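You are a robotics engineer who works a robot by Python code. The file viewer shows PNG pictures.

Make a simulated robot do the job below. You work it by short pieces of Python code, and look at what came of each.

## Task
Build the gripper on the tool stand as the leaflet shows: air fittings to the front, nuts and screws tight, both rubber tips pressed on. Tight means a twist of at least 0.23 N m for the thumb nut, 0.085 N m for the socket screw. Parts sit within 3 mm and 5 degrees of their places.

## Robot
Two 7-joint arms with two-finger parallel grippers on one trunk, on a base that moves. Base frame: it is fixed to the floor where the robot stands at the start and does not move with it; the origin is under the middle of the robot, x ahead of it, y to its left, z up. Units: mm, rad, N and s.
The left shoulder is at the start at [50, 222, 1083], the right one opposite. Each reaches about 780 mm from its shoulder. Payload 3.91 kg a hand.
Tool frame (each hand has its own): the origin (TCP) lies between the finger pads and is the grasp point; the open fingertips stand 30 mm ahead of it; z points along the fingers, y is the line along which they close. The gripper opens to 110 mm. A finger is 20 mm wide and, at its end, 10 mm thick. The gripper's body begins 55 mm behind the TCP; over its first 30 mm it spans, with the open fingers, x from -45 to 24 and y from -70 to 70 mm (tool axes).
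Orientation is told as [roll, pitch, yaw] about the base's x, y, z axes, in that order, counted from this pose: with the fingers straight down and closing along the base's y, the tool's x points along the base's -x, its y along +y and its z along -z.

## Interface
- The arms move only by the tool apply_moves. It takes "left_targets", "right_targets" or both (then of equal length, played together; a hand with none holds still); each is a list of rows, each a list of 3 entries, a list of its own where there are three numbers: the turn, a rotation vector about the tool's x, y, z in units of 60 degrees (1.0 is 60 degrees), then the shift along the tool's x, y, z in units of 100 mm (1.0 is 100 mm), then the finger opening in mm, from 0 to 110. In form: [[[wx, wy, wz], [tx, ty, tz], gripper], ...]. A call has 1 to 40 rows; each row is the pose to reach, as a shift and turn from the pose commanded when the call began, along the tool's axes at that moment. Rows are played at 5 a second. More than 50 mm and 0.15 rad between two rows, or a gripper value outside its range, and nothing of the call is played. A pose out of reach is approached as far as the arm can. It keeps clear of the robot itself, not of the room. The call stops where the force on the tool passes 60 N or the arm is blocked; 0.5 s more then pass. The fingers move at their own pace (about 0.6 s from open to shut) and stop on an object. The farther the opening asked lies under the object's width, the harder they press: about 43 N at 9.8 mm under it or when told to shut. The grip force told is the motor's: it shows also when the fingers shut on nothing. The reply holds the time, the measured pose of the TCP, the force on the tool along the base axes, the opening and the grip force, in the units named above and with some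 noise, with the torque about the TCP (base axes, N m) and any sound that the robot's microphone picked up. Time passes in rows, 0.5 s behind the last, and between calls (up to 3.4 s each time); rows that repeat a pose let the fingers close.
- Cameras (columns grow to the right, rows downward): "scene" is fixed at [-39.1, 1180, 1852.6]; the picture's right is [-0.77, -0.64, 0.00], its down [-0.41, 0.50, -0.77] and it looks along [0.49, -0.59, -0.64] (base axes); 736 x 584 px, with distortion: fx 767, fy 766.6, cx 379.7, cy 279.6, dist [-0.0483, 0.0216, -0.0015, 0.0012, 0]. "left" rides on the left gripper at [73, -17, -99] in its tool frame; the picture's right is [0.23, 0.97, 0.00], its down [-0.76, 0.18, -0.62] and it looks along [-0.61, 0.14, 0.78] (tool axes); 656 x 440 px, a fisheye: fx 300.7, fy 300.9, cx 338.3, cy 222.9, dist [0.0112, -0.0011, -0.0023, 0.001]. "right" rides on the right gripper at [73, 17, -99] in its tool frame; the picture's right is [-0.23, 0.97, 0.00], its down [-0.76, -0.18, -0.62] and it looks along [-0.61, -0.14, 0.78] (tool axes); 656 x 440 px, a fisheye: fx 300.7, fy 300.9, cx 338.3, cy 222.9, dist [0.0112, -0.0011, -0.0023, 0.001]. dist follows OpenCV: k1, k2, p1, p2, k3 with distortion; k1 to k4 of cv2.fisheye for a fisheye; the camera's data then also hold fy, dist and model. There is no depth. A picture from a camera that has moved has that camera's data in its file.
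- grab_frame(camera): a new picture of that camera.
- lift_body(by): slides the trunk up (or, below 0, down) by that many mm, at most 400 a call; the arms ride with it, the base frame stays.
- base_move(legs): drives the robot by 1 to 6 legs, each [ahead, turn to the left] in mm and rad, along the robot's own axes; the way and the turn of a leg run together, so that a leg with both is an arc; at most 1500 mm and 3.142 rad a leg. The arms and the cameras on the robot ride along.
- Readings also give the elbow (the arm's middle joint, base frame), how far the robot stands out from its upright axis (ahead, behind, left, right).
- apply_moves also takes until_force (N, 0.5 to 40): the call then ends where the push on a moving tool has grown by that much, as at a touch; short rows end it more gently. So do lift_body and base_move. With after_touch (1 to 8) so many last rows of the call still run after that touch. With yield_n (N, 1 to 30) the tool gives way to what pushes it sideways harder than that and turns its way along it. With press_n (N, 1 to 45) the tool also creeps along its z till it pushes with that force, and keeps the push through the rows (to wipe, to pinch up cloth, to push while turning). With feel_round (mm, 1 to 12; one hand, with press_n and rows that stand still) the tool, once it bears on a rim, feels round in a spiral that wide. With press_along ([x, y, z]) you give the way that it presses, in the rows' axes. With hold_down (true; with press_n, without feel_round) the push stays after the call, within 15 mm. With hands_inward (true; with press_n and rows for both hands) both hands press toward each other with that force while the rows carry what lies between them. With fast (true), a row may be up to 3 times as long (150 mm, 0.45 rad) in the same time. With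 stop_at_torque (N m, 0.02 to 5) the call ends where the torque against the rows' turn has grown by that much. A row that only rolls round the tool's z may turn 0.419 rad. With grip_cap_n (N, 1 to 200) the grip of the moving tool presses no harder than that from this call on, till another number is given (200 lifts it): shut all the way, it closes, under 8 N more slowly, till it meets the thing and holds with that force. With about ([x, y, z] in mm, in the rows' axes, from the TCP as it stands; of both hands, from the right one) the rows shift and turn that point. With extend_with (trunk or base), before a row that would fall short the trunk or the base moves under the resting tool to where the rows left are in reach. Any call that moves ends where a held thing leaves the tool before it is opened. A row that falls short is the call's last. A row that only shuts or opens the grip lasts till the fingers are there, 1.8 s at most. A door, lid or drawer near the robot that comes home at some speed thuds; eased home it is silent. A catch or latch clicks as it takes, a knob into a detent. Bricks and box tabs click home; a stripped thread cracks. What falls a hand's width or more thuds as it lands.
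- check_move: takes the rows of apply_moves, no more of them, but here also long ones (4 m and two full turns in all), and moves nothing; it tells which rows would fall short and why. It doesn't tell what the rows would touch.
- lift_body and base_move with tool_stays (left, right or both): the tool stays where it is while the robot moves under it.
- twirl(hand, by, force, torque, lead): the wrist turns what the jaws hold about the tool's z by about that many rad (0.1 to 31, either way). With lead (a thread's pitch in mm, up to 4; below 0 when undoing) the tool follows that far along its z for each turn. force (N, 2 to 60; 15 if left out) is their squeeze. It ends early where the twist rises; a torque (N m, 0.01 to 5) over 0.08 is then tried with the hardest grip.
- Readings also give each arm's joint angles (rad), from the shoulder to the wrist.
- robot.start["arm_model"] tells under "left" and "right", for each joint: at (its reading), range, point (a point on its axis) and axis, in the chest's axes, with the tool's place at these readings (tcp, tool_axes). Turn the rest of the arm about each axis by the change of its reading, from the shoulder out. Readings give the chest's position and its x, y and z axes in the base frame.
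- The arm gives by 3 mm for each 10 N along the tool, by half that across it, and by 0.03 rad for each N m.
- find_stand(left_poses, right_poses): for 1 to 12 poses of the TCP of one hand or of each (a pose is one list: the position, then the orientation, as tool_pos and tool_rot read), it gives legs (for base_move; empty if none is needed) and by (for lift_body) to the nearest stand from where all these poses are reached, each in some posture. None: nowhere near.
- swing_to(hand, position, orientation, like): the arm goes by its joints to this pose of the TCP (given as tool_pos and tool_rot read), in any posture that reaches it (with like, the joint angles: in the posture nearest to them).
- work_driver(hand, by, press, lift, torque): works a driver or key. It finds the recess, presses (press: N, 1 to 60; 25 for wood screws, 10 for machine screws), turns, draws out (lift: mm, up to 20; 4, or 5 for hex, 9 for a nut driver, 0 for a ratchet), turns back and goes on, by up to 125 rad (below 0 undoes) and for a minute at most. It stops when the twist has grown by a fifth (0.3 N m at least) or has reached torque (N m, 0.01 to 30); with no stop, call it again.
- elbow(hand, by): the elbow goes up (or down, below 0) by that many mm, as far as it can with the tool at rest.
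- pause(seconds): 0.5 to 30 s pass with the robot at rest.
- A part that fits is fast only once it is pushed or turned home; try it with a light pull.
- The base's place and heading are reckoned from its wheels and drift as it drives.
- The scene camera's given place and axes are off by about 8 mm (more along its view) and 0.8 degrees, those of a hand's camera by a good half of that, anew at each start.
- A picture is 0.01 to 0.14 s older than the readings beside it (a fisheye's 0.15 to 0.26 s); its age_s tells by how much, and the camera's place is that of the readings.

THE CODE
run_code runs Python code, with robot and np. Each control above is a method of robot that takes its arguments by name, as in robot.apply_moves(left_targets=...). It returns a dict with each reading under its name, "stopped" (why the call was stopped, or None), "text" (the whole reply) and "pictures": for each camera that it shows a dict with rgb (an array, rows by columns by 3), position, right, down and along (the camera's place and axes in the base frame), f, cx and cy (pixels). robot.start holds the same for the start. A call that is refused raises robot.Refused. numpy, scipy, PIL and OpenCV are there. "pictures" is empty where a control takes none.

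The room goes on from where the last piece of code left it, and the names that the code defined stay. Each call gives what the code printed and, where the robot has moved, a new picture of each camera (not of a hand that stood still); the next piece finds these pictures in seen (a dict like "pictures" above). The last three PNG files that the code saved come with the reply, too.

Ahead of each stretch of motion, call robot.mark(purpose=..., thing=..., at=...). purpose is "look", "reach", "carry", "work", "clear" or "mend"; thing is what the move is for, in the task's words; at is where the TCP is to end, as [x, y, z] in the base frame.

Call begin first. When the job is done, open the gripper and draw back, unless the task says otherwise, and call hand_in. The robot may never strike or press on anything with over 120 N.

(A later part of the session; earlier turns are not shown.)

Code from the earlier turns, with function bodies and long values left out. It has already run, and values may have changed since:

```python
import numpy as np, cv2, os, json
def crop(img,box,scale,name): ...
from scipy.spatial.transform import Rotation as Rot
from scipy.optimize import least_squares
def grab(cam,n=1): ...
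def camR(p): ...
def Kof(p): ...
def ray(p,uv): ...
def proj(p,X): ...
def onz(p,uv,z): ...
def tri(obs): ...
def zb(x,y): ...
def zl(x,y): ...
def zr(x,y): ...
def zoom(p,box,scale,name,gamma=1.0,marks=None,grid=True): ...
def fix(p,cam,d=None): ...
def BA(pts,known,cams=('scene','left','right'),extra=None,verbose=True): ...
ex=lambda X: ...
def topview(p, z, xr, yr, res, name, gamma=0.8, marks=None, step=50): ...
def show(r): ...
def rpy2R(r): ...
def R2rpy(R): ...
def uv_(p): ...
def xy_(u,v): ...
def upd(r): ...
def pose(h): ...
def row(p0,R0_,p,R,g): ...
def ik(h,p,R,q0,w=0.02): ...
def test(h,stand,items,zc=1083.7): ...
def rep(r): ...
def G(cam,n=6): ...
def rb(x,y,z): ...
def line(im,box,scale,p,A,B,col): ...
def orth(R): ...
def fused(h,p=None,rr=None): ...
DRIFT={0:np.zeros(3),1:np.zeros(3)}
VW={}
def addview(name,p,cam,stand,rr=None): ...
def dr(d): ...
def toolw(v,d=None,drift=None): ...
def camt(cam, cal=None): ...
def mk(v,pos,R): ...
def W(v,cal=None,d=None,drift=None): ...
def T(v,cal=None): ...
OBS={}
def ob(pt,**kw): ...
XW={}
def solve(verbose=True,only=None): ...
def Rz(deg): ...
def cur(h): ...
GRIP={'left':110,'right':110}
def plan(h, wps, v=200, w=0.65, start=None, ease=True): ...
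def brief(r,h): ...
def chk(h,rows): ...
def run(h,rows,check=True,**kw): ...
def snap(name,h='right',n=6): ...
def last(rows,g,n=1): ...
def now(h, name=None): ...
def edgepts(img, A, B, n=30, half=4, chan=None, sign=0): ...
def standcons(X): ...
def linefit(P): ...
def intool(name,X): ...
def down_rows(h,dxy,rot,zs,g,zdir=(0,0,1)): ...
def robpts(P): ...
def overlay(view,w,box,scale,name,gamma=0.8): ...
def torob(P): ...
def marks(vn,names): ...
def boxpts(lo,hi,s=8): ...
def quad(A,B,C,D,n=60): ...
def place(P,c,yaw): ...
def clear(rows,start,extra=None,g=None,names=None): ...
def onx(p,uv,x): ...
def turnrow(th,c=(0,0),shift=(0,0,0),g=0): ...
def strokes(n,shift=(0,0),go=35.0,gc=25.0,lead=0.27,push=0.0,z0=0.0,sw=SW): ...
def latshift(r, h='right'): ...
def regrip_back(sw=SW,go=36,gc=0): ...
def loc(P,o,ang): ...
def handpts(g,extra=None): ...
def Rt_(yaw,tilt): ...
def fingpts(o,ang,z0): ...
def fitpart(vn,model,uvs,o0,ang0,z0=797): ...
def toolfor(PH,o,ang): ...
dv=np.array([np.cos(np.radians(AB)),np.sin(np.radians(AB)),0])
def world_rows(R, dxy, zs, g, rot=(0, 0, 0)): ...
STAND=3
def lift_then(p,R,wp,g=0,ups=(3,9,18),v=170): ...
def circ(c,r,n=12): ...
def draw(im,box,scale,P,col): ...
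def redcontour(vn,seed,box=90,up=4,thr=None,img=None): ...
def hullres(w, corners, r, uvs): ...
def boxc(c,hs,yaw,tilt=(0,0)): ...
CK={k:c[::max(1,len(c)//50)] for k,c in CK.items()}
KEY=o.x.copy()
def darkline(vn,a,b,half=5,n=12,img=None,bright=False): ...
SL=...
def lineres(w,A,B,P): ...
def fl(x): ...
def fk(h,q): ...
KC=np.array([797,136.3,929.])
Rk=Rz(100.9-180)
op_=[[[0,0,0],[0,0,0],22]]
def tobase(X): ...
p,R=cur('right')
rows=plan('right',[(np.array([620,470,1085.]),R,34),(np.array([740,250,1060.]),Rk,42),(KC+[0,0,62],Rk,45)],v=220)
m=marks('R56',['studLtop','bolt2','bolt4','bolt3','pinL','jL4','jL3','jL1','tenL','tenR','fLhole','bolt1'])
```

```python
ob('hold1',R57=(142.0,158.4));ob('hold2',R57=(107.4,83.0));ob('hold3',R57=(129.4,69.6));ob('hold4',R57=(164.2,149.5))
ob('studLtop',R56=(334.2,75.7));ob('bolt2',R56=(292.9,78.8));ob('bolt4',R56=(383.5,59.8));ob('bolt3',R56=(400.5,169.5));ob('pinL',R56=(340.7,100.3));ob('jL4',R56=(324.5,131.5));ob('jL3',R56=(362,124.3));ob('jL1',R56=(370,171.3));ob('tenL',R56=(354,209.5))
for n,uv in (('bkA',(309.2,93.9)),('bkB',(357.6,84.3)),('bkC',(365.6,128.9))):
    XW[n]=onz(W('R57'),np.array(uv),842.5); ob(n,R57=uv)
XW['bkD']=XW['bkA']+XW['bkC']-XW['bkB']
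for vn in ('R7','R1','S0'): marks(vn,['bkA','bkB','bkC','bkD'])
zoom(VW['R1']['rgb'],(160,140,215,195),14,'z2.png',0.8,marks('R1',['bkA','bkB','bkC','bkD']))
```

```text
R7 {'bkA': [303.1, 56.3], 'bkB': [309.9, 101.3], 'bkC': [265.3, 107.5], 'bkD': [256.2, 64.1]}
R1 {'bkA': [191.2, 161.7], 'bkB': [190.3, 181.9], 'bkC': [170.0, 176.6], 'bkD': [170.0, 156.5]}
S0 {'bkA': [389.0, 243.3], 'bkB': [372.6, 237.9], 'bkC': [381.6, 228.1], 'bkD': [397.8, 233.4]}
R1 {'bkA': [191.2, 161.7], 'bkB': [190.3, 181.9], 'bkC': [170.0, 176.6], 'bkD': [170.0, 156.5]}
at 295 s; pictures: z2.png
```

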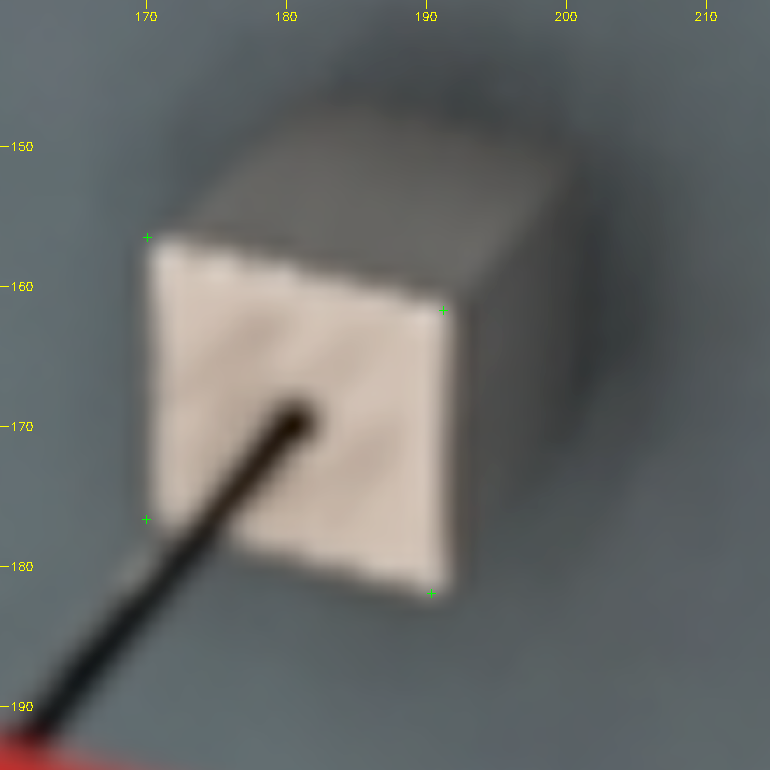

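```python
ob('bkA',R7=(304.2,57.3),R1=(192.0,161.3),S0=(389.1,243.9))
ob('bkB',R1=(191.7,182.2),S0=(372.2,238.3))
ob('bkC',R1=(170.5,177.3),S0=(381,228.4))
ob('bkD',R7=(257.8,65.4),R1=(170.2,156.6),S0=(397.5,233.8))
XW['scLtop']=onz(W('R56'),np.array([347.3,153.0]),962.5)
solve(only=['bkA','bkB','bkC','bkD','keyhole','fLhole','fRhole','tenL'])
print('scL',onz(W('R56'),np.array([347.3,153.0]),962.5))
CK['R57']=redcontour('R57',(338,150))[::14]
def fkey(x):
    cs=boxc(x[:3],np.abs(x[3:6]),x[6],x[8:10])
    Rm=Rot.from_euler('z',x[6],degrees=True).as_matrix()@Rot.from_euler('xy',x[8:10],degrees=True).as_matrix()
    A=x[:3];B=A-Rm[:,2]*86
    return np.concatenate([hullres(W(k),cs,x[7],c)/np.linalg.norm(W(k)['position']-x[:3])*W(k)['f'] for k,c in CK.items()]+[lineres(W(k),A,B,P) for k,(P,ws) in SL.items()])
o=least_squares(fkey,list(KEY[:8])+[0,0],loss='soft_l1',jac=lambda x:np.array([(fkey(x+e*0.05)-fkey(x-e*0.05))/0.1 for e in np.eye(10)]).T)
print(o.x.round(2).tolist(),np.std(o.fun), 'full size',2*(np.abs(o.x[3:6])+o.x[7]))
KEY=o.x.copy()
print('in tool',intool('R57',KEY[:3]),'hole',intool('R57',XW['keyhole']),'blk',intool('R57',np.mean([XW['bk'+c] for c in 'ABCD'],0)))
# only the present view, known size
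def f2(x):
    cs=boxc([x[0],x[1],x[2]],np.abs(KEY[3:6]),x[3]); return hullres(W('R57'),cs,KEY[7],CK['R57'])
o2=least_squares(f2,[797,136,929,101],jac=lambda x:np.array([(f2(x+e*0.05)-f2(x-e*0.05))/0.1 for e in np.eye(4)]).T); print(o2.x.round(2).tolist(),np.std(o2.fun),intool('R57',o2.x[:3]),np.degrees(R2rpy(toolw(VW['R57'])[1])).round(2).tolist())
```

```text
cost 138.0 520
scene [-0.47, 0.21, 0.55] [ 2.2 -0.9 -0.9] 
left [0.02, 0.2, -0.02] [-1.3 -1.5  4.7] [ 71.2 -17.9 -94. ]
right [0.14, 0.23, -0.64] [-2.4  0.3 -2.1] [  74.8   14.9 -100.4]
drift {1: [2.7652, 2.9925, 0.001], 2: [5.3415, 5.7688, 0.0004], 3: [4.1083, 4.1784, -0.001]}
keyhole [794.7 138.4 842.8] {}
studLtop [583.6 545.  900.1] {'S0': [-0.2, -1.0], 'R5': [-1.0, -0.0]}
jR1 [588.  451.8 946.4] {'R15': [-0.1, -1.2]}
jR2 [614.  456.8 946.1] {'R15': [1.0, 0.2]}
jR3 [620.9 419.5 946.4] {'R12': [-0.2, -1.2]}
fLhole [591.5 502.7 953. ] {}
fRhole [605.5 429.8 953.1] {}
tenL [ 594.7  486.6 1005.8] {}
bkA [771.5 153.7 840.8] {}
bkB [811.5 161.3 841.6] {}
bkC [818.6 121.7 842.7] {}
bkD [779.2 113.9 841.2] {}
tool [('L0', [1.1, -0.1]), ('L0', [-0.2, -0.4]), ('L0', [-1.1, 0.0]), ('R1', [0.3, -1.0]), ('R1', [1.0, 1.7]), ('R1', [-1.0, -0.6]), ('R1', [-1.2, 0.7]), ('R2', [0.6, -0.3]), ('R2', [1.2, 1.7]), ('R2', [-1.3, 0.0]), ('R2', [-0.6, 1.8])]
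scL [591.9 503.1 962.5]
[796.5, 135.79, 931.44, 33.67, 3.11, 4.07, 100.8, 5.63, -0.32, -0.73] 0.4004992103754947 full size [78.6 17.5 19.4]
in tool [-2.2 -1.7 58.4] hole [  0.5  -3.  147. ] blk [ -0.3  -2.6 148.3]
[796.45, 135.73, 931.62, 100.72] 0.16325138572052628 [-2.2 -1.8 58.2] [0.01, 0.13, -78.79]
at 295 s; pictures: none, as the robot has not moved
```

```python
p,R=cur('right')
pg=p+R@np.array([-2.7,-1.3,65.]); Rg=Rz(-79.2)
rows=plan('right',[(p+R@np.array([-2.2,-1.1,25.]),Rg,40),(pg,Rg,32)],v=100)
r=run('right',rows)
v=snap('R58')
zoom(v['rgb'],(270,70,430,300),4,'z1.png',0.8)
```

```text
t 296.4 stop None | world [797.  135.1 924.6] rpy [0.05, -0.23, -79.3] F [0.3, 0.3, 0.5] Tq [-0.03, -0.01, 0.01] w 32.7 0.1 q [1.122, 1.281, -1.417, 1.728, -1.745, 1.321, -0.59] chest z 1232.3
   > right joints allow a turn about the tool's z of: [3.491, -2.269]
   > stops so far: 1
at 296 s; pictures: scene, right, z1.png
```

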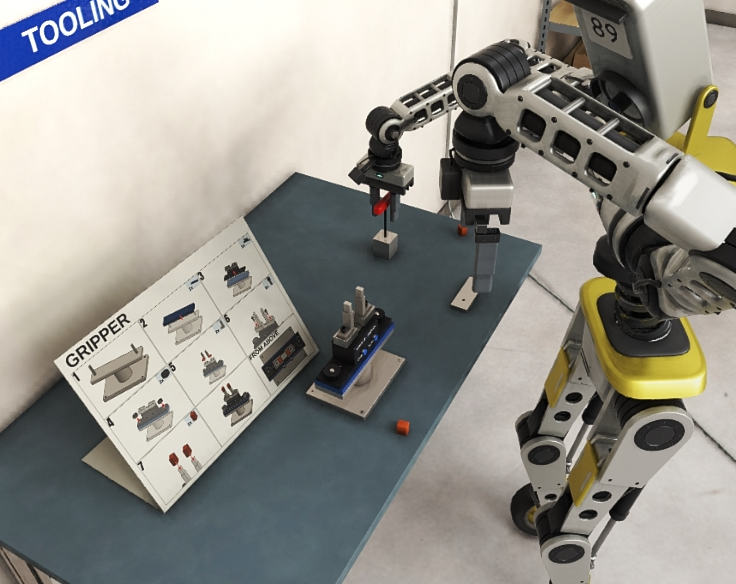

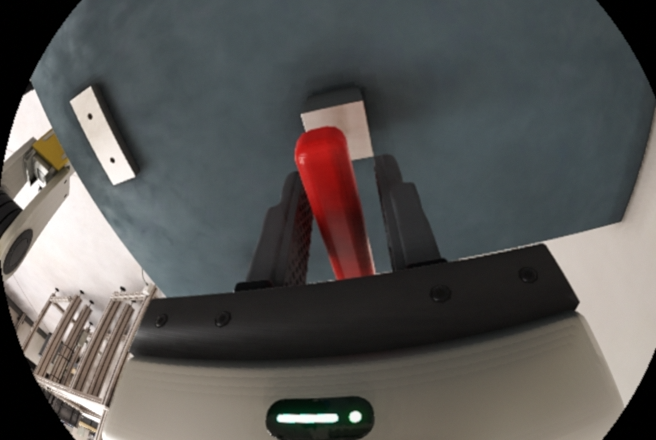

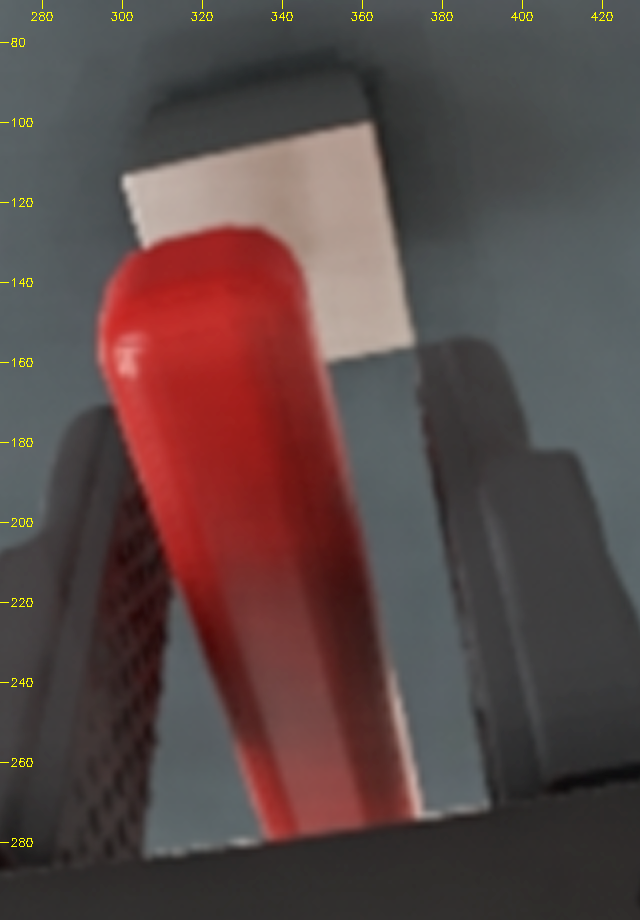

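```python
ob('bkA',R58=(300.0,113.4));ob('bkB',R58=(362.6,99.8));ob('bkC',R58=(373.2,155.4))
m=marks('R58',['hold1','hold2','hold3','hold4','bkA','bkB','bkC'])
zoom(v['rgb'],(55,75,155,195),7,'z1.png',0.8,m)
```

```text
R58 {'hold1': [111.7, 186.9], 'hold2': [67.1, 102.3], 'hold3': [88.3, 86.1], 'hold4': [134.1, 178.1], 'bkA': [299.9, 114.0], 'bkB': [363.5, 100.5], 'bkC': [373.8, 158.0]}
at 296 s; pictures: z1.png
```

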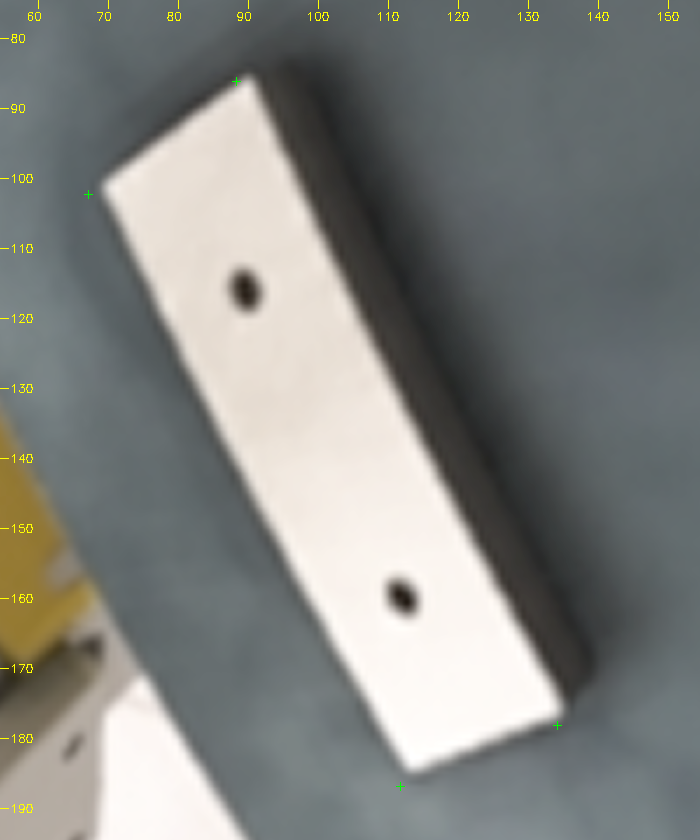

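```python
ob('hold1',R58=(113.0,185.3));ob('hold2',R58=(68.8,101.0));ob('hold3',R58=(90.4,85.0));ob('hold4',R58=(135.4,176.2))
solve(only=['bkA','bkB','bkC','bkD','keyhole'])
c=redcontour('R58',(330,180),box=120,thr=50)
c=c[(c[:,1]<268)&~((c[:,0]<318)&(c[:,1]>168)&(c[:,1]<222))]
CK['R58']=c[::16]
CK['R57']=redcontour('R57',(338,150),thr=55)[::14]
o=least_squares(fkey,KEY,loss='soft_l1',jac=lambda x:np.array([(fkey(x+e*0.05)-fkey(x-e*0.05))/0.1 for e in np.eye(10)]).T)
print(o.x.round(2).tolist(),np.std(o.fun), 'full size',2*(np.abs(o.x[3:6])+o.x[7]))
KEY=o.x.copy()
BLK=np.mean([XW['bk'+c] for c in 'ABCD'],0)
print('in tool',intool('R58',KEY[:3]),'hole',intool('R58',XW['keyhole']),'blk',intool('R58',BLK),np.degrees(R2rpy(toolw(VW['R58'])[1])).round(2).tolist())
zoom(v['rgb'],(270,70,430,300),4,'z1.png',0.8,CK['R58'])
def f3(x):
    cs=boxc(x[:3],np.abs(x[3:6]),x[6],x[8:10])
    return np.concatenate([hullres(W(k),cs,x[7],CK[k])/np.linalg.norm(W(k)['position']-x[:3])*W(k)['f'] for k in ('R57','R58')]+[x[8:10]/2])
o=least_squares(f3,KEY,loss='soft_l1',jac=lambda x:np.array([(f3(x+e*0.05)-f3(x-e*0.05))/0.1 for e in np.eye(10)]).T)
print(o.x.round(2).tolist(),np.std(o.fun), 'full size',2*(np.abs(o.x[3:6])+o.x[7]),intool('R58',o.x[:3]))
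```

```text
cost 146.6 534
scene [-0.48, 0.19, 0.57] [ 2.5 -1.  -0.7] 
left [0.01, 0.2, -0.02] [-1.4 -1.5  4.7] [ 71.2 -17.9 -94. ]
right [0.14, 0.22, -0.65] [-2.4  0.3 -2.1] [  74.8   14.9 -100.4]
drift {1: [2.8161, 2.9798, 0.0011], 2: [5.3549, 5.7716, 0.0004], 3: [4.0977, 4.1374, -0.0012]}
keyhole [794.7 138.4 842.7] {}
studLtop [583.6 545.  900.1] {'S0': [-0.2, -1.0], 'R5': [-1.0, -0.0]}
jR1 [588.  451.8 946.4] {'R15': [-0.1, -1.2]}
jR2 [614.  456.8 946.1] {'R15': [1.0, 0.2]}
jR3 [620.9 419.5 946.4] {'R12': [-0.2, -1.2]}
bkA [771.4 153.7 841.1] {}
bkB [811.  161.5 842. ] {}
bkC [818.3 122.3 842.6] {}
bkD [779.3 113.9 841.1] {}
tool [('L0', [1.1, -0.1]), ('L0', [-0.1, -0.4]), ('L0', [-1.1, 0.0]), ('R1', [0.3, -1.1]), ('R1', [1.0, 1.6]), ('R1', [-1.1, -0.6]), ('R1', [-1.2, 0.7]), ('R2', [0.6, -0.4]), ('R2', [1.2, 1.7]), ('R2', [-1.3, -0.0]), ('R2', [-0.6, 1.8])]
[796.44, 136.0, 931.3, 34.05, 3.18, 4.04, 100.57, 5.45, -0.33, -0.48] 3.4603874165035213 full size [79.  17.3 19. ]
in tool [ 1.  -0.6 -5.9] hole [ 4.  -1.9 82.7] blk [ 3.4 -1.7 83.7] [0.01, -0.19, -79.33]
[796.29, 125.78, 917.02, 42.21, 3.54, -3.45, 99.02, 5.98, 7.61, -12.35] 4.604713363347104 full size [96.4 19.  18.9] [-8.9 -2.6  8.4]
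at 296 s; pictures: z1.png
```

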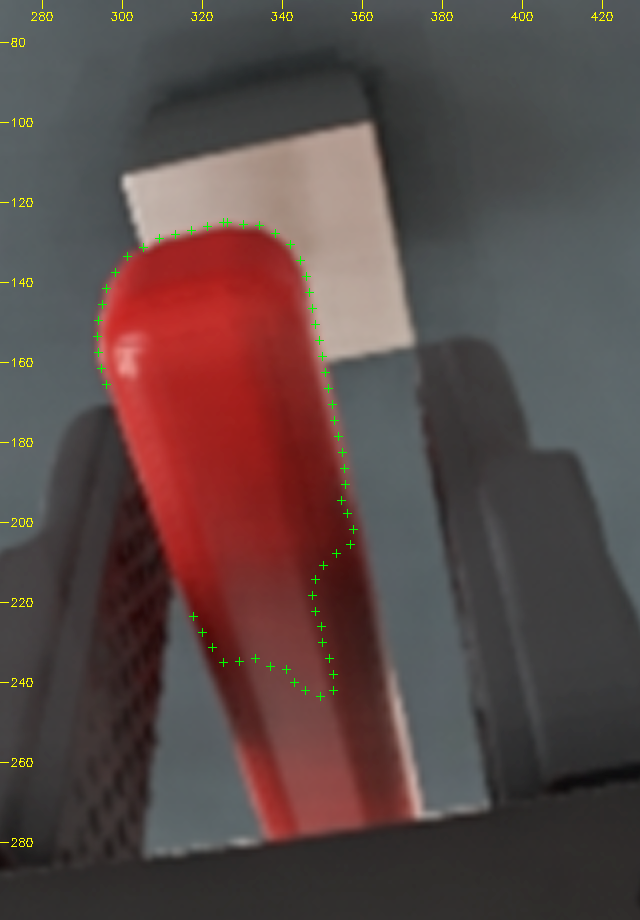

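```python
c=redcontour('R58',(330,180),box=120,thr=62)
c=c[(c[:,1]<182)&~((c[:,0]<318)&(c[:,1]>166))][::10]
CK['R58']=np.r_[c,[(335.3,278),(325.6,247),(316.8,222),(375.4,273),(368,240),(360.6,208)]]
CK['R57']=redcontour('R57',(338,150),thr=65)[::14]
J=lambda f:(lambda x:np.array([(f(x+e*0.05)-f(x-e*0.05))/0.1 for e in np.eye(len(x))]).T)
o=least_squares(fkey,KEY,loss='soft_l1',jac=J(fkey))
print(o.x.round(2).tolist(),np.std(o.fun), 'full size',2*(np.abs(o.x[3:6])+o.x[7]),intool('R58',o.x[:3]))
KEY=o.x.copy()
o=least_squares(f3,KEY,loss='soft_l1',jac=J(f3))
print(o.x.round(2).tolist(),np.std(o.fun), 'full size',2*(np.abs(o.x[3:6])+o.x[7]),intool('R58',o.x[:3]))
# block alone in each of the two views: 40 mm square, level
for vn in ('R57','R58'):
    uv=np.array([OBS['bk'+c_][vn] for c_ in 'ABC'])
    f=lambda x:(proj(W(vn),place(np.array([[20,20,0],[20,-20,0],[-20,-20,0]],float)+[0,0,x[3]],x[:2],x[2]))-uv).ravel()
    o=least_squares(f,[795,138,101,842]); print(vn,o.x,o.fun.round(1),intool(vn,[o.x[0],o.x[1],o.x[3]]))
```

```text
[796.45, 136.03, 931.31, 33.68, 3.05, 4.16, 100.74, 5.63, -0.26, -0.57] 0.4427376474324571 full size [78.6 17.4 19.6] [ 1.1 -0.6 -5.9]
[796.31, 133.06, 926.58, 34.93, 3.03, 3.35, 100.6, 6.1, 0.51, -1.28] 0.32418009403889375 full size [82.1 18.3 18.9] [-1.8 -1.3 -1.2]
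R57 [795.  138.6 100.2 844.7] [-0. -0. -0.  0.  0.  0.] [  0.7  -2.6 144.7]
R58 [794.9 137.7 101.  841.1] [ 0.1 -0.1 -0.2 -0.1  0.1  0.2] [ 3.3 -1.8 84.3]
at 296 s; pictures: none, as the robot has not moved
```

```python
p,R=cur('right')
Rg=Rt_(-79.3,1.3); print(Rg[:,2]@dv)
pg=p+R@np.array([0.6,-0.4,0])
r0=row(p,R,pg,Rg,24)
rows=[r0,[r0[0],r0[1],0],[r0[0],r0[1],0]]
r=run('right',rows,check=False)
v=snap('R59')
zoom(v['rgb'],(270,70,430,300),4,'z1.png',0.8)
```

```text
0.022687299018005057
t 297.3 stop None | world [796.6 135.1 924.6] rpy [0.04, 1.31, -79.23] F [-1.6, -2.3, 0.4] Tq [-0.13, 0.08, -0.02] w 16.8 42.7 q [1.115, 1.293, -1.412, 1.73, -1.726, 1.295, -0.607] chest z 1232.3
   > left_mean force: [-0.07, 0.0, -0.3]
   > right_mean force: [-0.88, -1.13, -0.2]
   > right joints allow a turn about the tool's z of: [3.491, -2.269]
   > stops so far: 1
at 297 s; pictures: scene, right, z1.png
```

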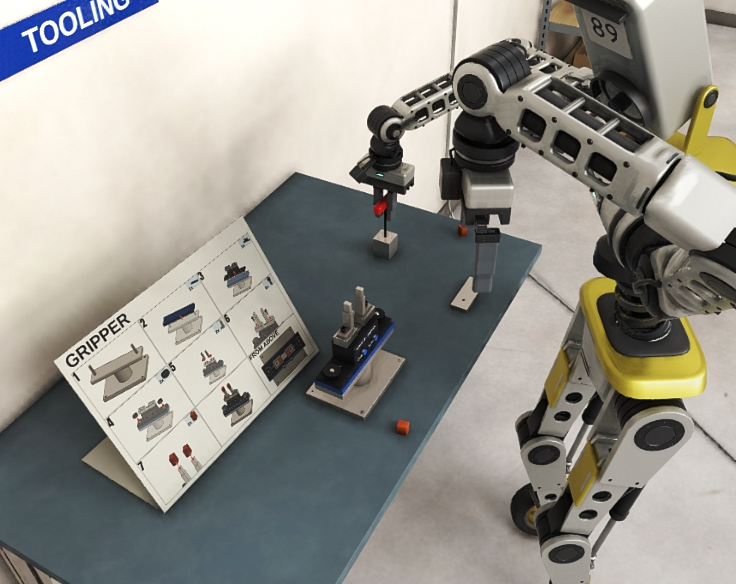

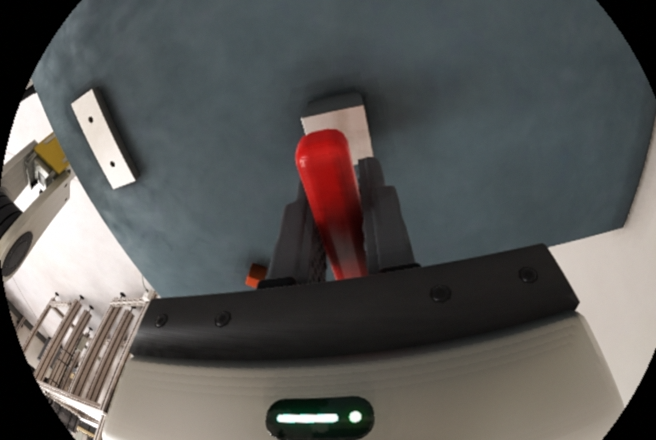

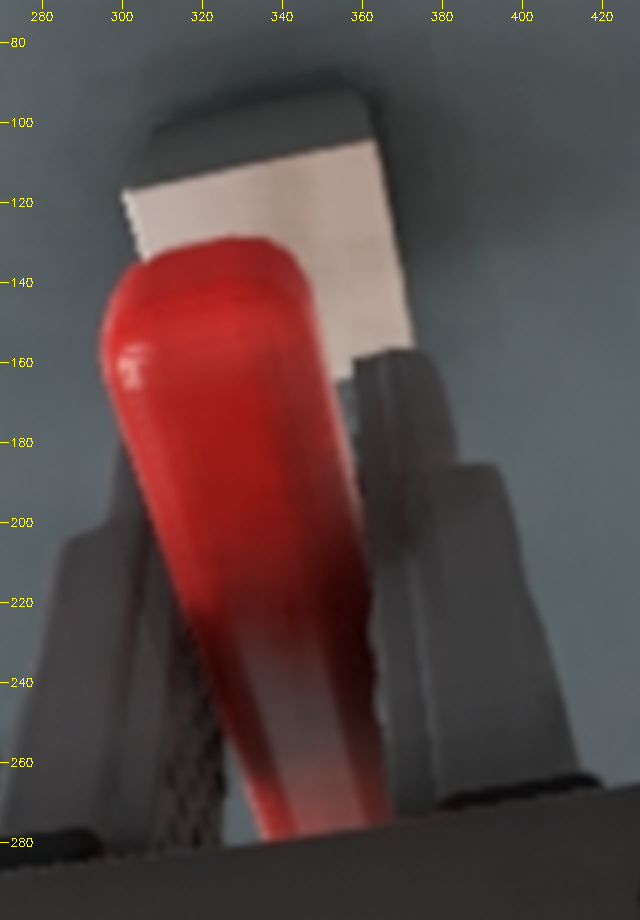

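```python
p,R=cur('right'); KEYPOSE=(p.copy(),R.copy())
Rd=Rz(-35)
SR=np.array([605.5,429.8,962.5]); SLc=np.array([591.7,502.9,962.5])
tgt=SR-dv*0+[0,0,128+18]
robot.mark(purpose='carry',thing='hex key',at=tobase(tgt))
rows=plan('right',[(p+[-0.2,-0.3,6],R,0),(p+[-0.2,-0.5,20],R,0),(p+[-0.2,-0.8,40],R,0),(p+[-0.2,-1,62],R,0)],v=70,ease=False)
r=run('right',rows)
v=snap('R60'); s=G('scene')
zoom(v['rgb'],(290,90,380,180),9,'z1.png',0.6)
zoom(s,(350,150,420,265),8,'z2.png',0.8)
```

```text
t 298.7 stop None | world [797.  134.4 987. ] rpy [0.27, 1.69, -79.27] F [0.3, 1.4, -0.1] Tq [0.01, -0.02, 0.0] w 16.7 43.2 q [1.208, 1.344, -1.332, 1.796, -1.663, 1.452, -0.604] chest z 1232.3
   > right joints allow a turn about the tool's z of: [3.491, -2.269]
   > stops so far: 1
at 299 s; pictures: scene, right, z1.png, z2.png
```

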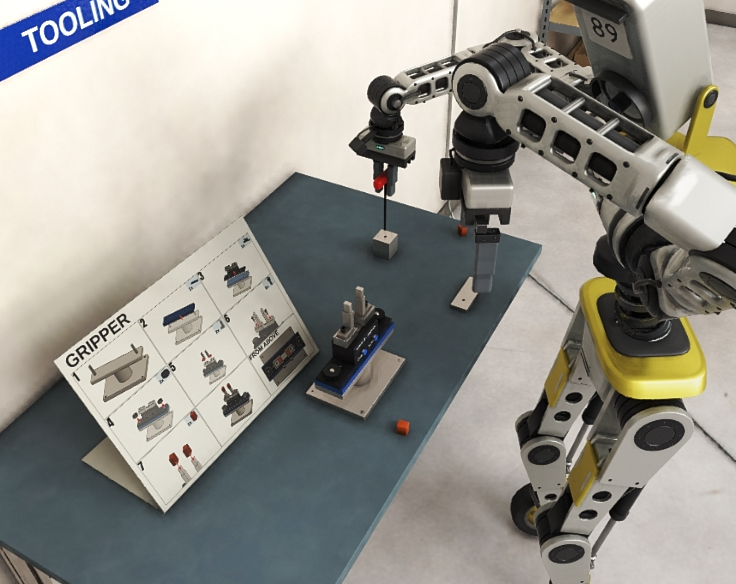

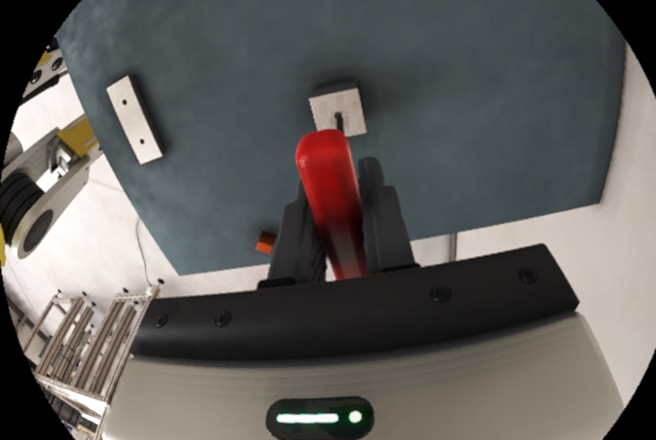

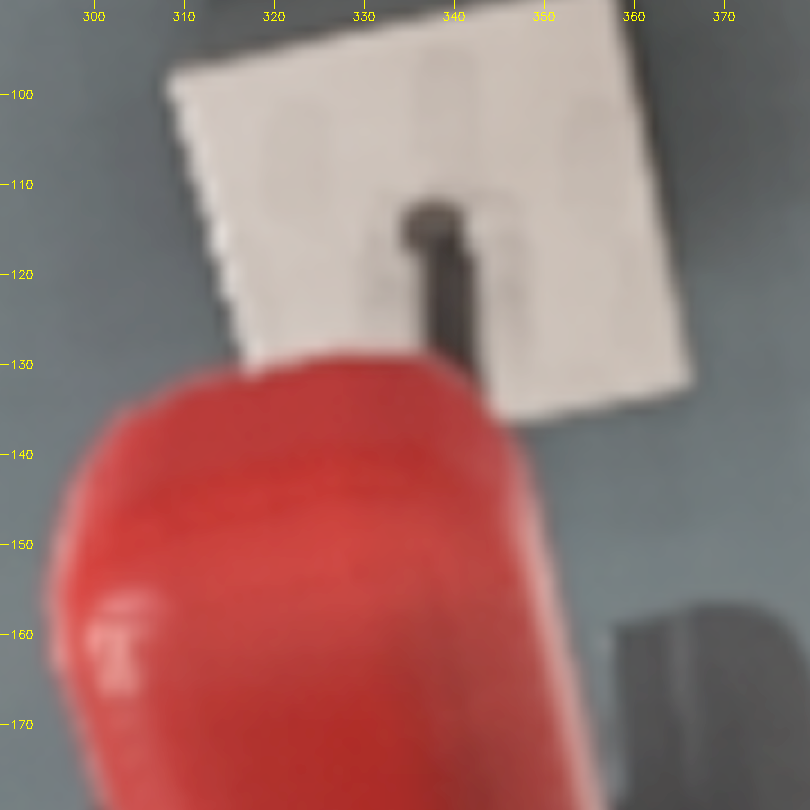

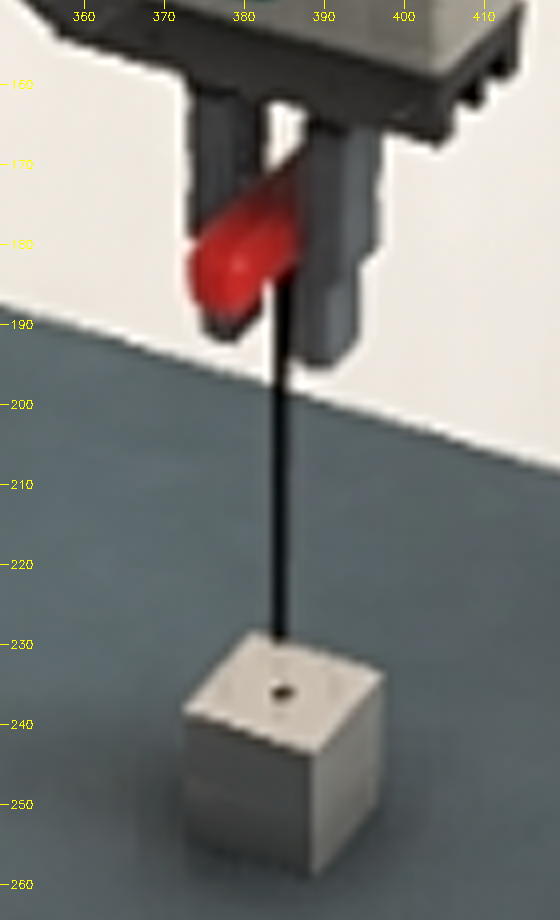

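```python
addview('S60',s,'scene',STAND) if False else None
ob('bkA',R60=(308.0,97.8));ob('bkC',R60=(366.7,132.4));ob('keyhole',R60=(337.8,115.0))
m=marks('R60',['hold1','hold2','hold3','hold4','bkB'])
zoom(v['rgb'],(95,65,195,175),7,'z1.png',0.8,m)
zoom(v['rgb'],(325,80,365,135),14,'z2.png',0.6,m)
P,ws=darkline('S0',(384.4,227),(384.7,186),3.5,img=s['rgb']); print(P.round(2).tolist(),ws.round(1))
P2,ws2=darkline('R60',(339.4,119.5),(339.8,127),6,n=6); print(P2.round(2).tolist(),ws2.round(1))
print(s['rgb'][224:240,383:387].mean(2).round())
```

```text
R60 {'hold1': [142.4, 161.9], 'hold2': [108.1, 86.3], 'hold3': [130.1, 72.7], 'hold4': [164.6, 153.3], 'bkB': [358.1, 84.9]}
[[384.4, 227.0], [384.43, 223.27], [384.45, 219.55], [384.48, 215.82], [384.51, 212.09], [384.49, 208.36], [384.56, 204.64], [384.54, 200.91], [384.72, 197.18], [384.65, 193.45], [385.02, 189.73], [385.15, 186.0]] [2.  2.  2.  2.  2.  2.1 2.2 2.1 1.8 2.  2.1 2.1]
[[339.35, 119.5], [339.38, 121.01], [339.41, 122.51], [339.44, 124.01], [339.47, 125.51], [339.55, 127.01]] [6.5 6.4 6.5 6.6 6.5 6.5]
[[ 72.  13.  23.  74.]
 [ 73.  14.  22.  75.]
 [ 73.  15.  23.  76.]
 [ 67.  13.  24.  75.]
 [ 61.  10.  21.  73.]
 [ 97.  20.  24.  69.]
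 [164.  87.  93. 104.]
 [174. 173. 175. 173.]
 [173. 166. 167. 174.]
 [177. 165. 166. 177.]
 [178. 171. 169. 179.]
 [184. 188. 139. 163.]
 [171.  55.  30.  86.]
 [181. 104.  98. 146.]
 [181. 168. 167. 180.]
 [178. 160. 164. 177.]]
at 299 s; pictures: z1.png, z2.png
```

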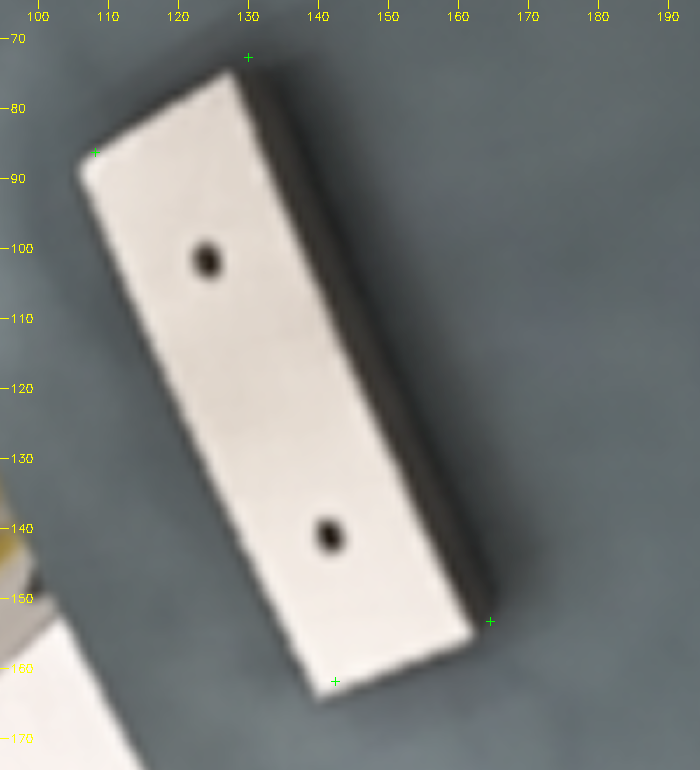

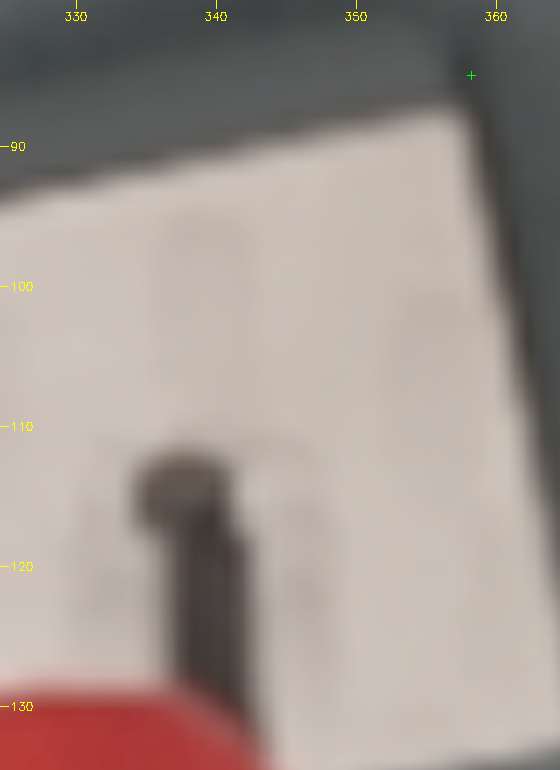

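```python
ob('bkB',R60=(357.7,87.1));ob('hold1',R60=(139.9,164.6));ob('hold2',R60=(105.7,88.2));ob('hold3',R60=(127.6,74.6));ob('hold4',R60=(162.3,155.7));ob('keyhole',R60=(337.7,115.0),S0=(384.65,236.2))
solve(only=['keyhole'])
ws_=W('S0'); off=proj(ws_,XW['keyhole'])-np.array([384.65,236.2]); print('off',off)
X,e=tri([(W('R60'),np.array([339.3,118.6])),(ws_,np.array([384.4,229.3])+off)]); print(X,e,intool('R60',X))
# hand camera only, for several lengths
t=T('R60'); d=ray(t,np.array([339.3,118.6])); o_=np.array(t['position'])
for L in (122,125,127.5): print(L,o_+d*(L-o_[2])/d[2])
print('axis in scene',proj(ws_,toolw(VW['R60'])[0]+np.outer([0,40,127],toolw(VW['R60'])[1][:,2]))-off)
```

```text
cost 164.3 550
scene [-0.48, 0.21, 0.55] [ 2. -1. -1.] 
left [0.01, 0.2, -0.02] [-1.3 -1.5  4.7] [ 71.2 -17.9 -94. ]
right [0.15, 0.23, -0.64] [-2.4  0.3 -2.2] [  74.8   14.9 -100.5]
drift {1: [2.789, 2.9845, 0.001], 2: [5.3486, 5.7981, 0.0003], 3: [4.1525, 4.3211, -0.0002]}
keyhole [794.9 138.1 842.6] {}
studLtop [583.6 545.1 900.1] {'S0': [-0.2, -1.0], 'R5': [-1.0, -0.0]}
jR1 [588.  451.9 946.4] {'R15': [-0.1, -1.2]}
jR2 [614.  456.8 946.1] {'R15': [1.0, 0.2]}
jR3 [620.9 419.5 946.4] {'R12': [-0.2, -1.2]}
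tool [('L0', [1.1, -0.1]), ('L0', [-0.2, -0.4]), ('L0', [-1.1, 0.0]), ('R1', [0.3, -1.0]), ('R1', [1.0, 1.7]), ('R1', [-1.1, -0.5]), ('R1', [-1.2, 0.8]), ('R2', [0.6, -0.3]), ('R2', [1.2, 1.8]), ('R2', [-1.4, 0.1]), ('R2', [-0.6, 1.9])]
off [ 0.1 -0.4]
[795.7 139.5 861.4] [array([-0.8,  1. ]), array([-0.5,  0.1])] [  0.3  -2.2 123.9]
122 [  1.6  -1.3 122. ]
125 [  0.6  -1.5 125. ]
127.5 [ -0.2  -1.7 127.5]
axis in scene [[384.2 180. ]
 [383.8 196.4]
 [383.1 230.2]]
at 299 s; pictures: none, as the robot has not moved
```

```python
KT=np.array([0.5,-1.7,124.5])
p,R=cur('right')
Rd=Rz(-30)
tgt=SR+[0,0,12]-Rd@KT
keypts=np.r_[boxpts([-40,-9,-15],[40,9,5],4),np.outer(np.linspace(0,1,60),KT)]
rows=plan('right',[(p+[-15,25,55],Rz(-75),0),(np.array([700,290,1110.]),Rz(-52),0),(tgt-dv*35+[0,0,12],Rd,0),(tgt,Rd,0)],v=200)
clear(rows,(p,R),extra=keypts,g=17,names=['leaflet','stand','body','nuts','fL','fR'])
r=run('right',rows)
v=snap('R61'); s=G('scene')
zoom(v['rgb'],(290,70,390,160),9,'z1.png',0.6)
zoom(s,(325,240,395,340),9,'z2.png',0.7)
```

```text
clearance 11 {'leaflet': (171, 10), 'stand': (85, 9), 'body': (29, 10), 'nuts': (80, 10), 'fL': (53, 10), 'fR': (11, 10)}
t 301.4 stop None | world [ 607.9  432.2 1098.8] rpy [-0.16, -0.29, -30.24] F [-0.1, -0.2, -1.2] Tq [-0.01, -0.06, 0.02] w 16.7 43.1 q [1.585, 0.353, -1.41, 1.569, -1.559, 1.742, -0.688] chest z 1234.0
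   > right joints allow a turn about the tool's z of: [3.665, -2.269]
   > stops so far: 1
at 301 s; pictures: scene, right, z1.png, z2.png
```

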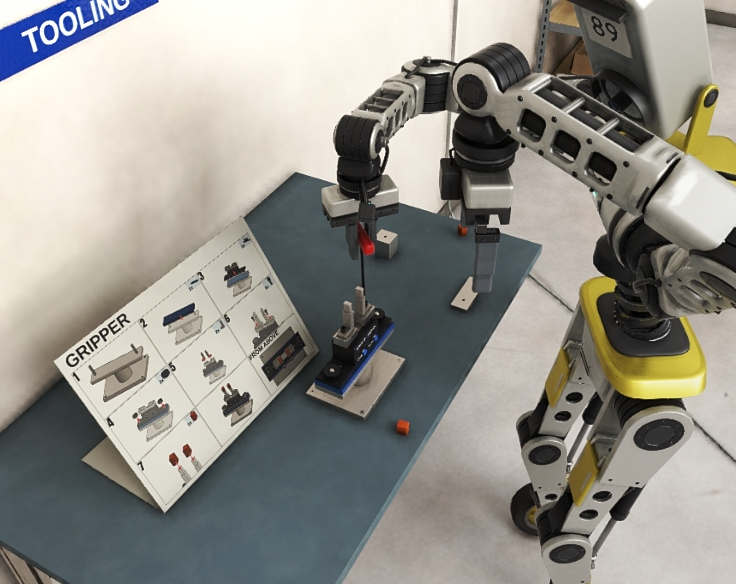

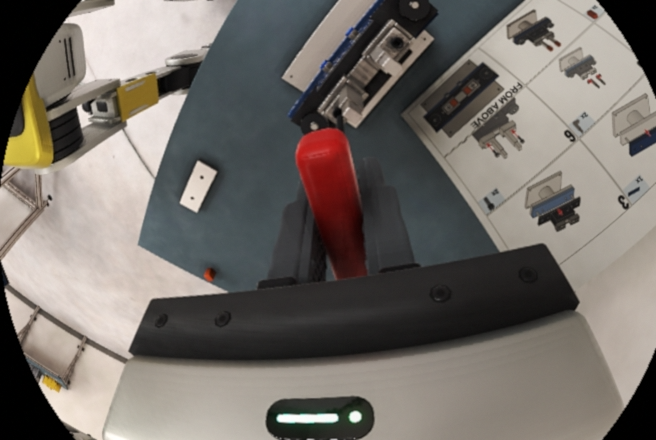

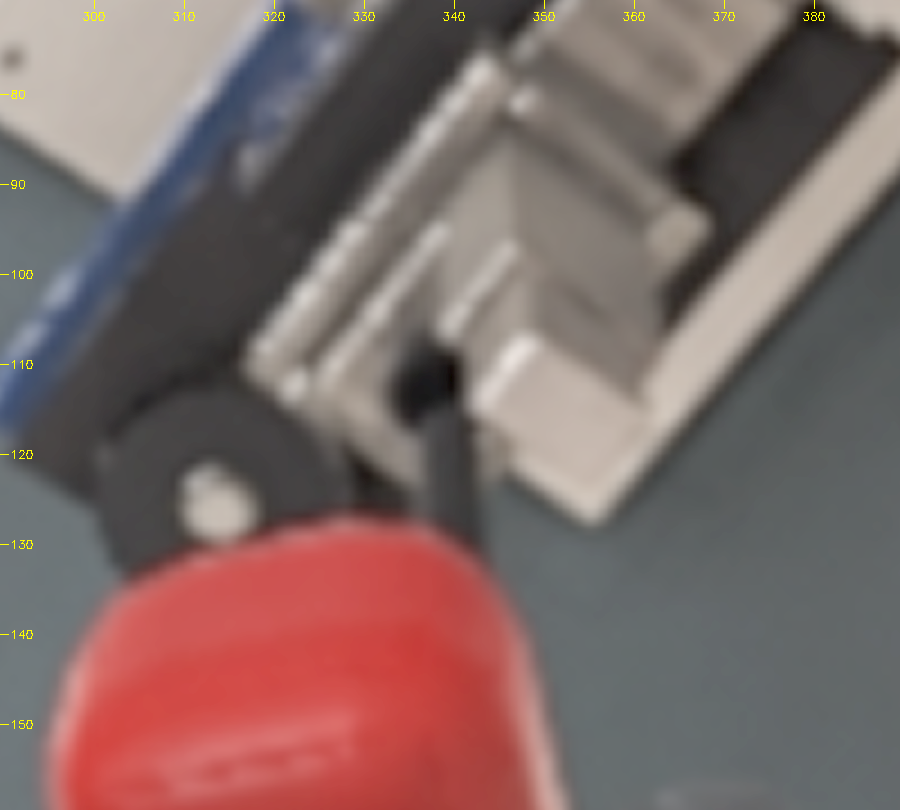

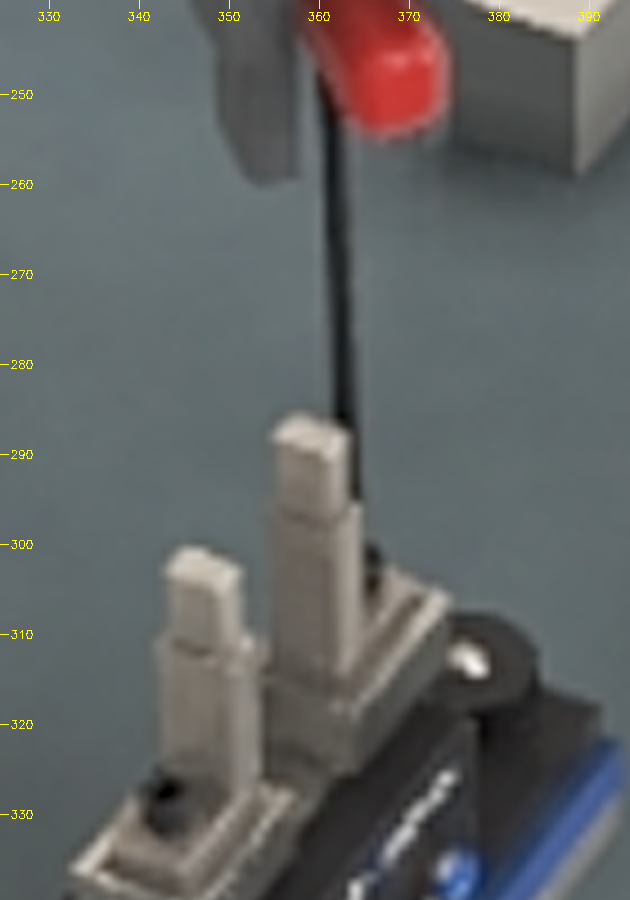

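```python
m=marks('R61',['studLtop','studRtop','bolt1','bolt3','bolt4','tenL','tenR','jR1','jR2','jR3','jR4','jL3','jL4','fRhole','hold1','hold2','hold3','hold4'])
m+= [proj(W('R61'),SR),proj(W('R61'),SLc),proj(T('R61'),KT)]; print(m[-3:])
zoom(v['rgb'],(275,0,445,140),6,'z1.png',0.7,m)
zoom(v['rgb'],(322,97,357,132),24,'z2.png',0.5,m)
zoom(v['rgb'],(170,150,230,220),10,'z3.png',0.8,m)
```

```text
R61 {'studLtop': [413.9, 5.2], 'studRtop': [313.9, 127.3], 'bolt1': [290.6, 77.0], 'bolt3': [354.2, 119.9], 'bolt4': [424.0, 39.1], 'tenL': [391.9, 68.2], 'tenR': [351.5, 115.7], 'jR1': [342.8, 77.4], 'jR2': [367.9, 95.7], 'jR3': [340.7, 128.4], 'jR4': [316.5, 111.6], 'jL3': [416.3, 40.5], 'jL4': [391.1, 19.3], 'fRhole': [337.4, 111.0], 'hold1': [179.5, 204.3], 'hold2': [197.5, 161.5], 'hold3': [217.3, 172.6], 'hold4': [197.1, 214.0]}
[array([337.3, 114.5]), array([396.7,  43.2]), array([339.1, 119. ])]
at 301 s; pictures: z1.png, z2.png, z3.png
```

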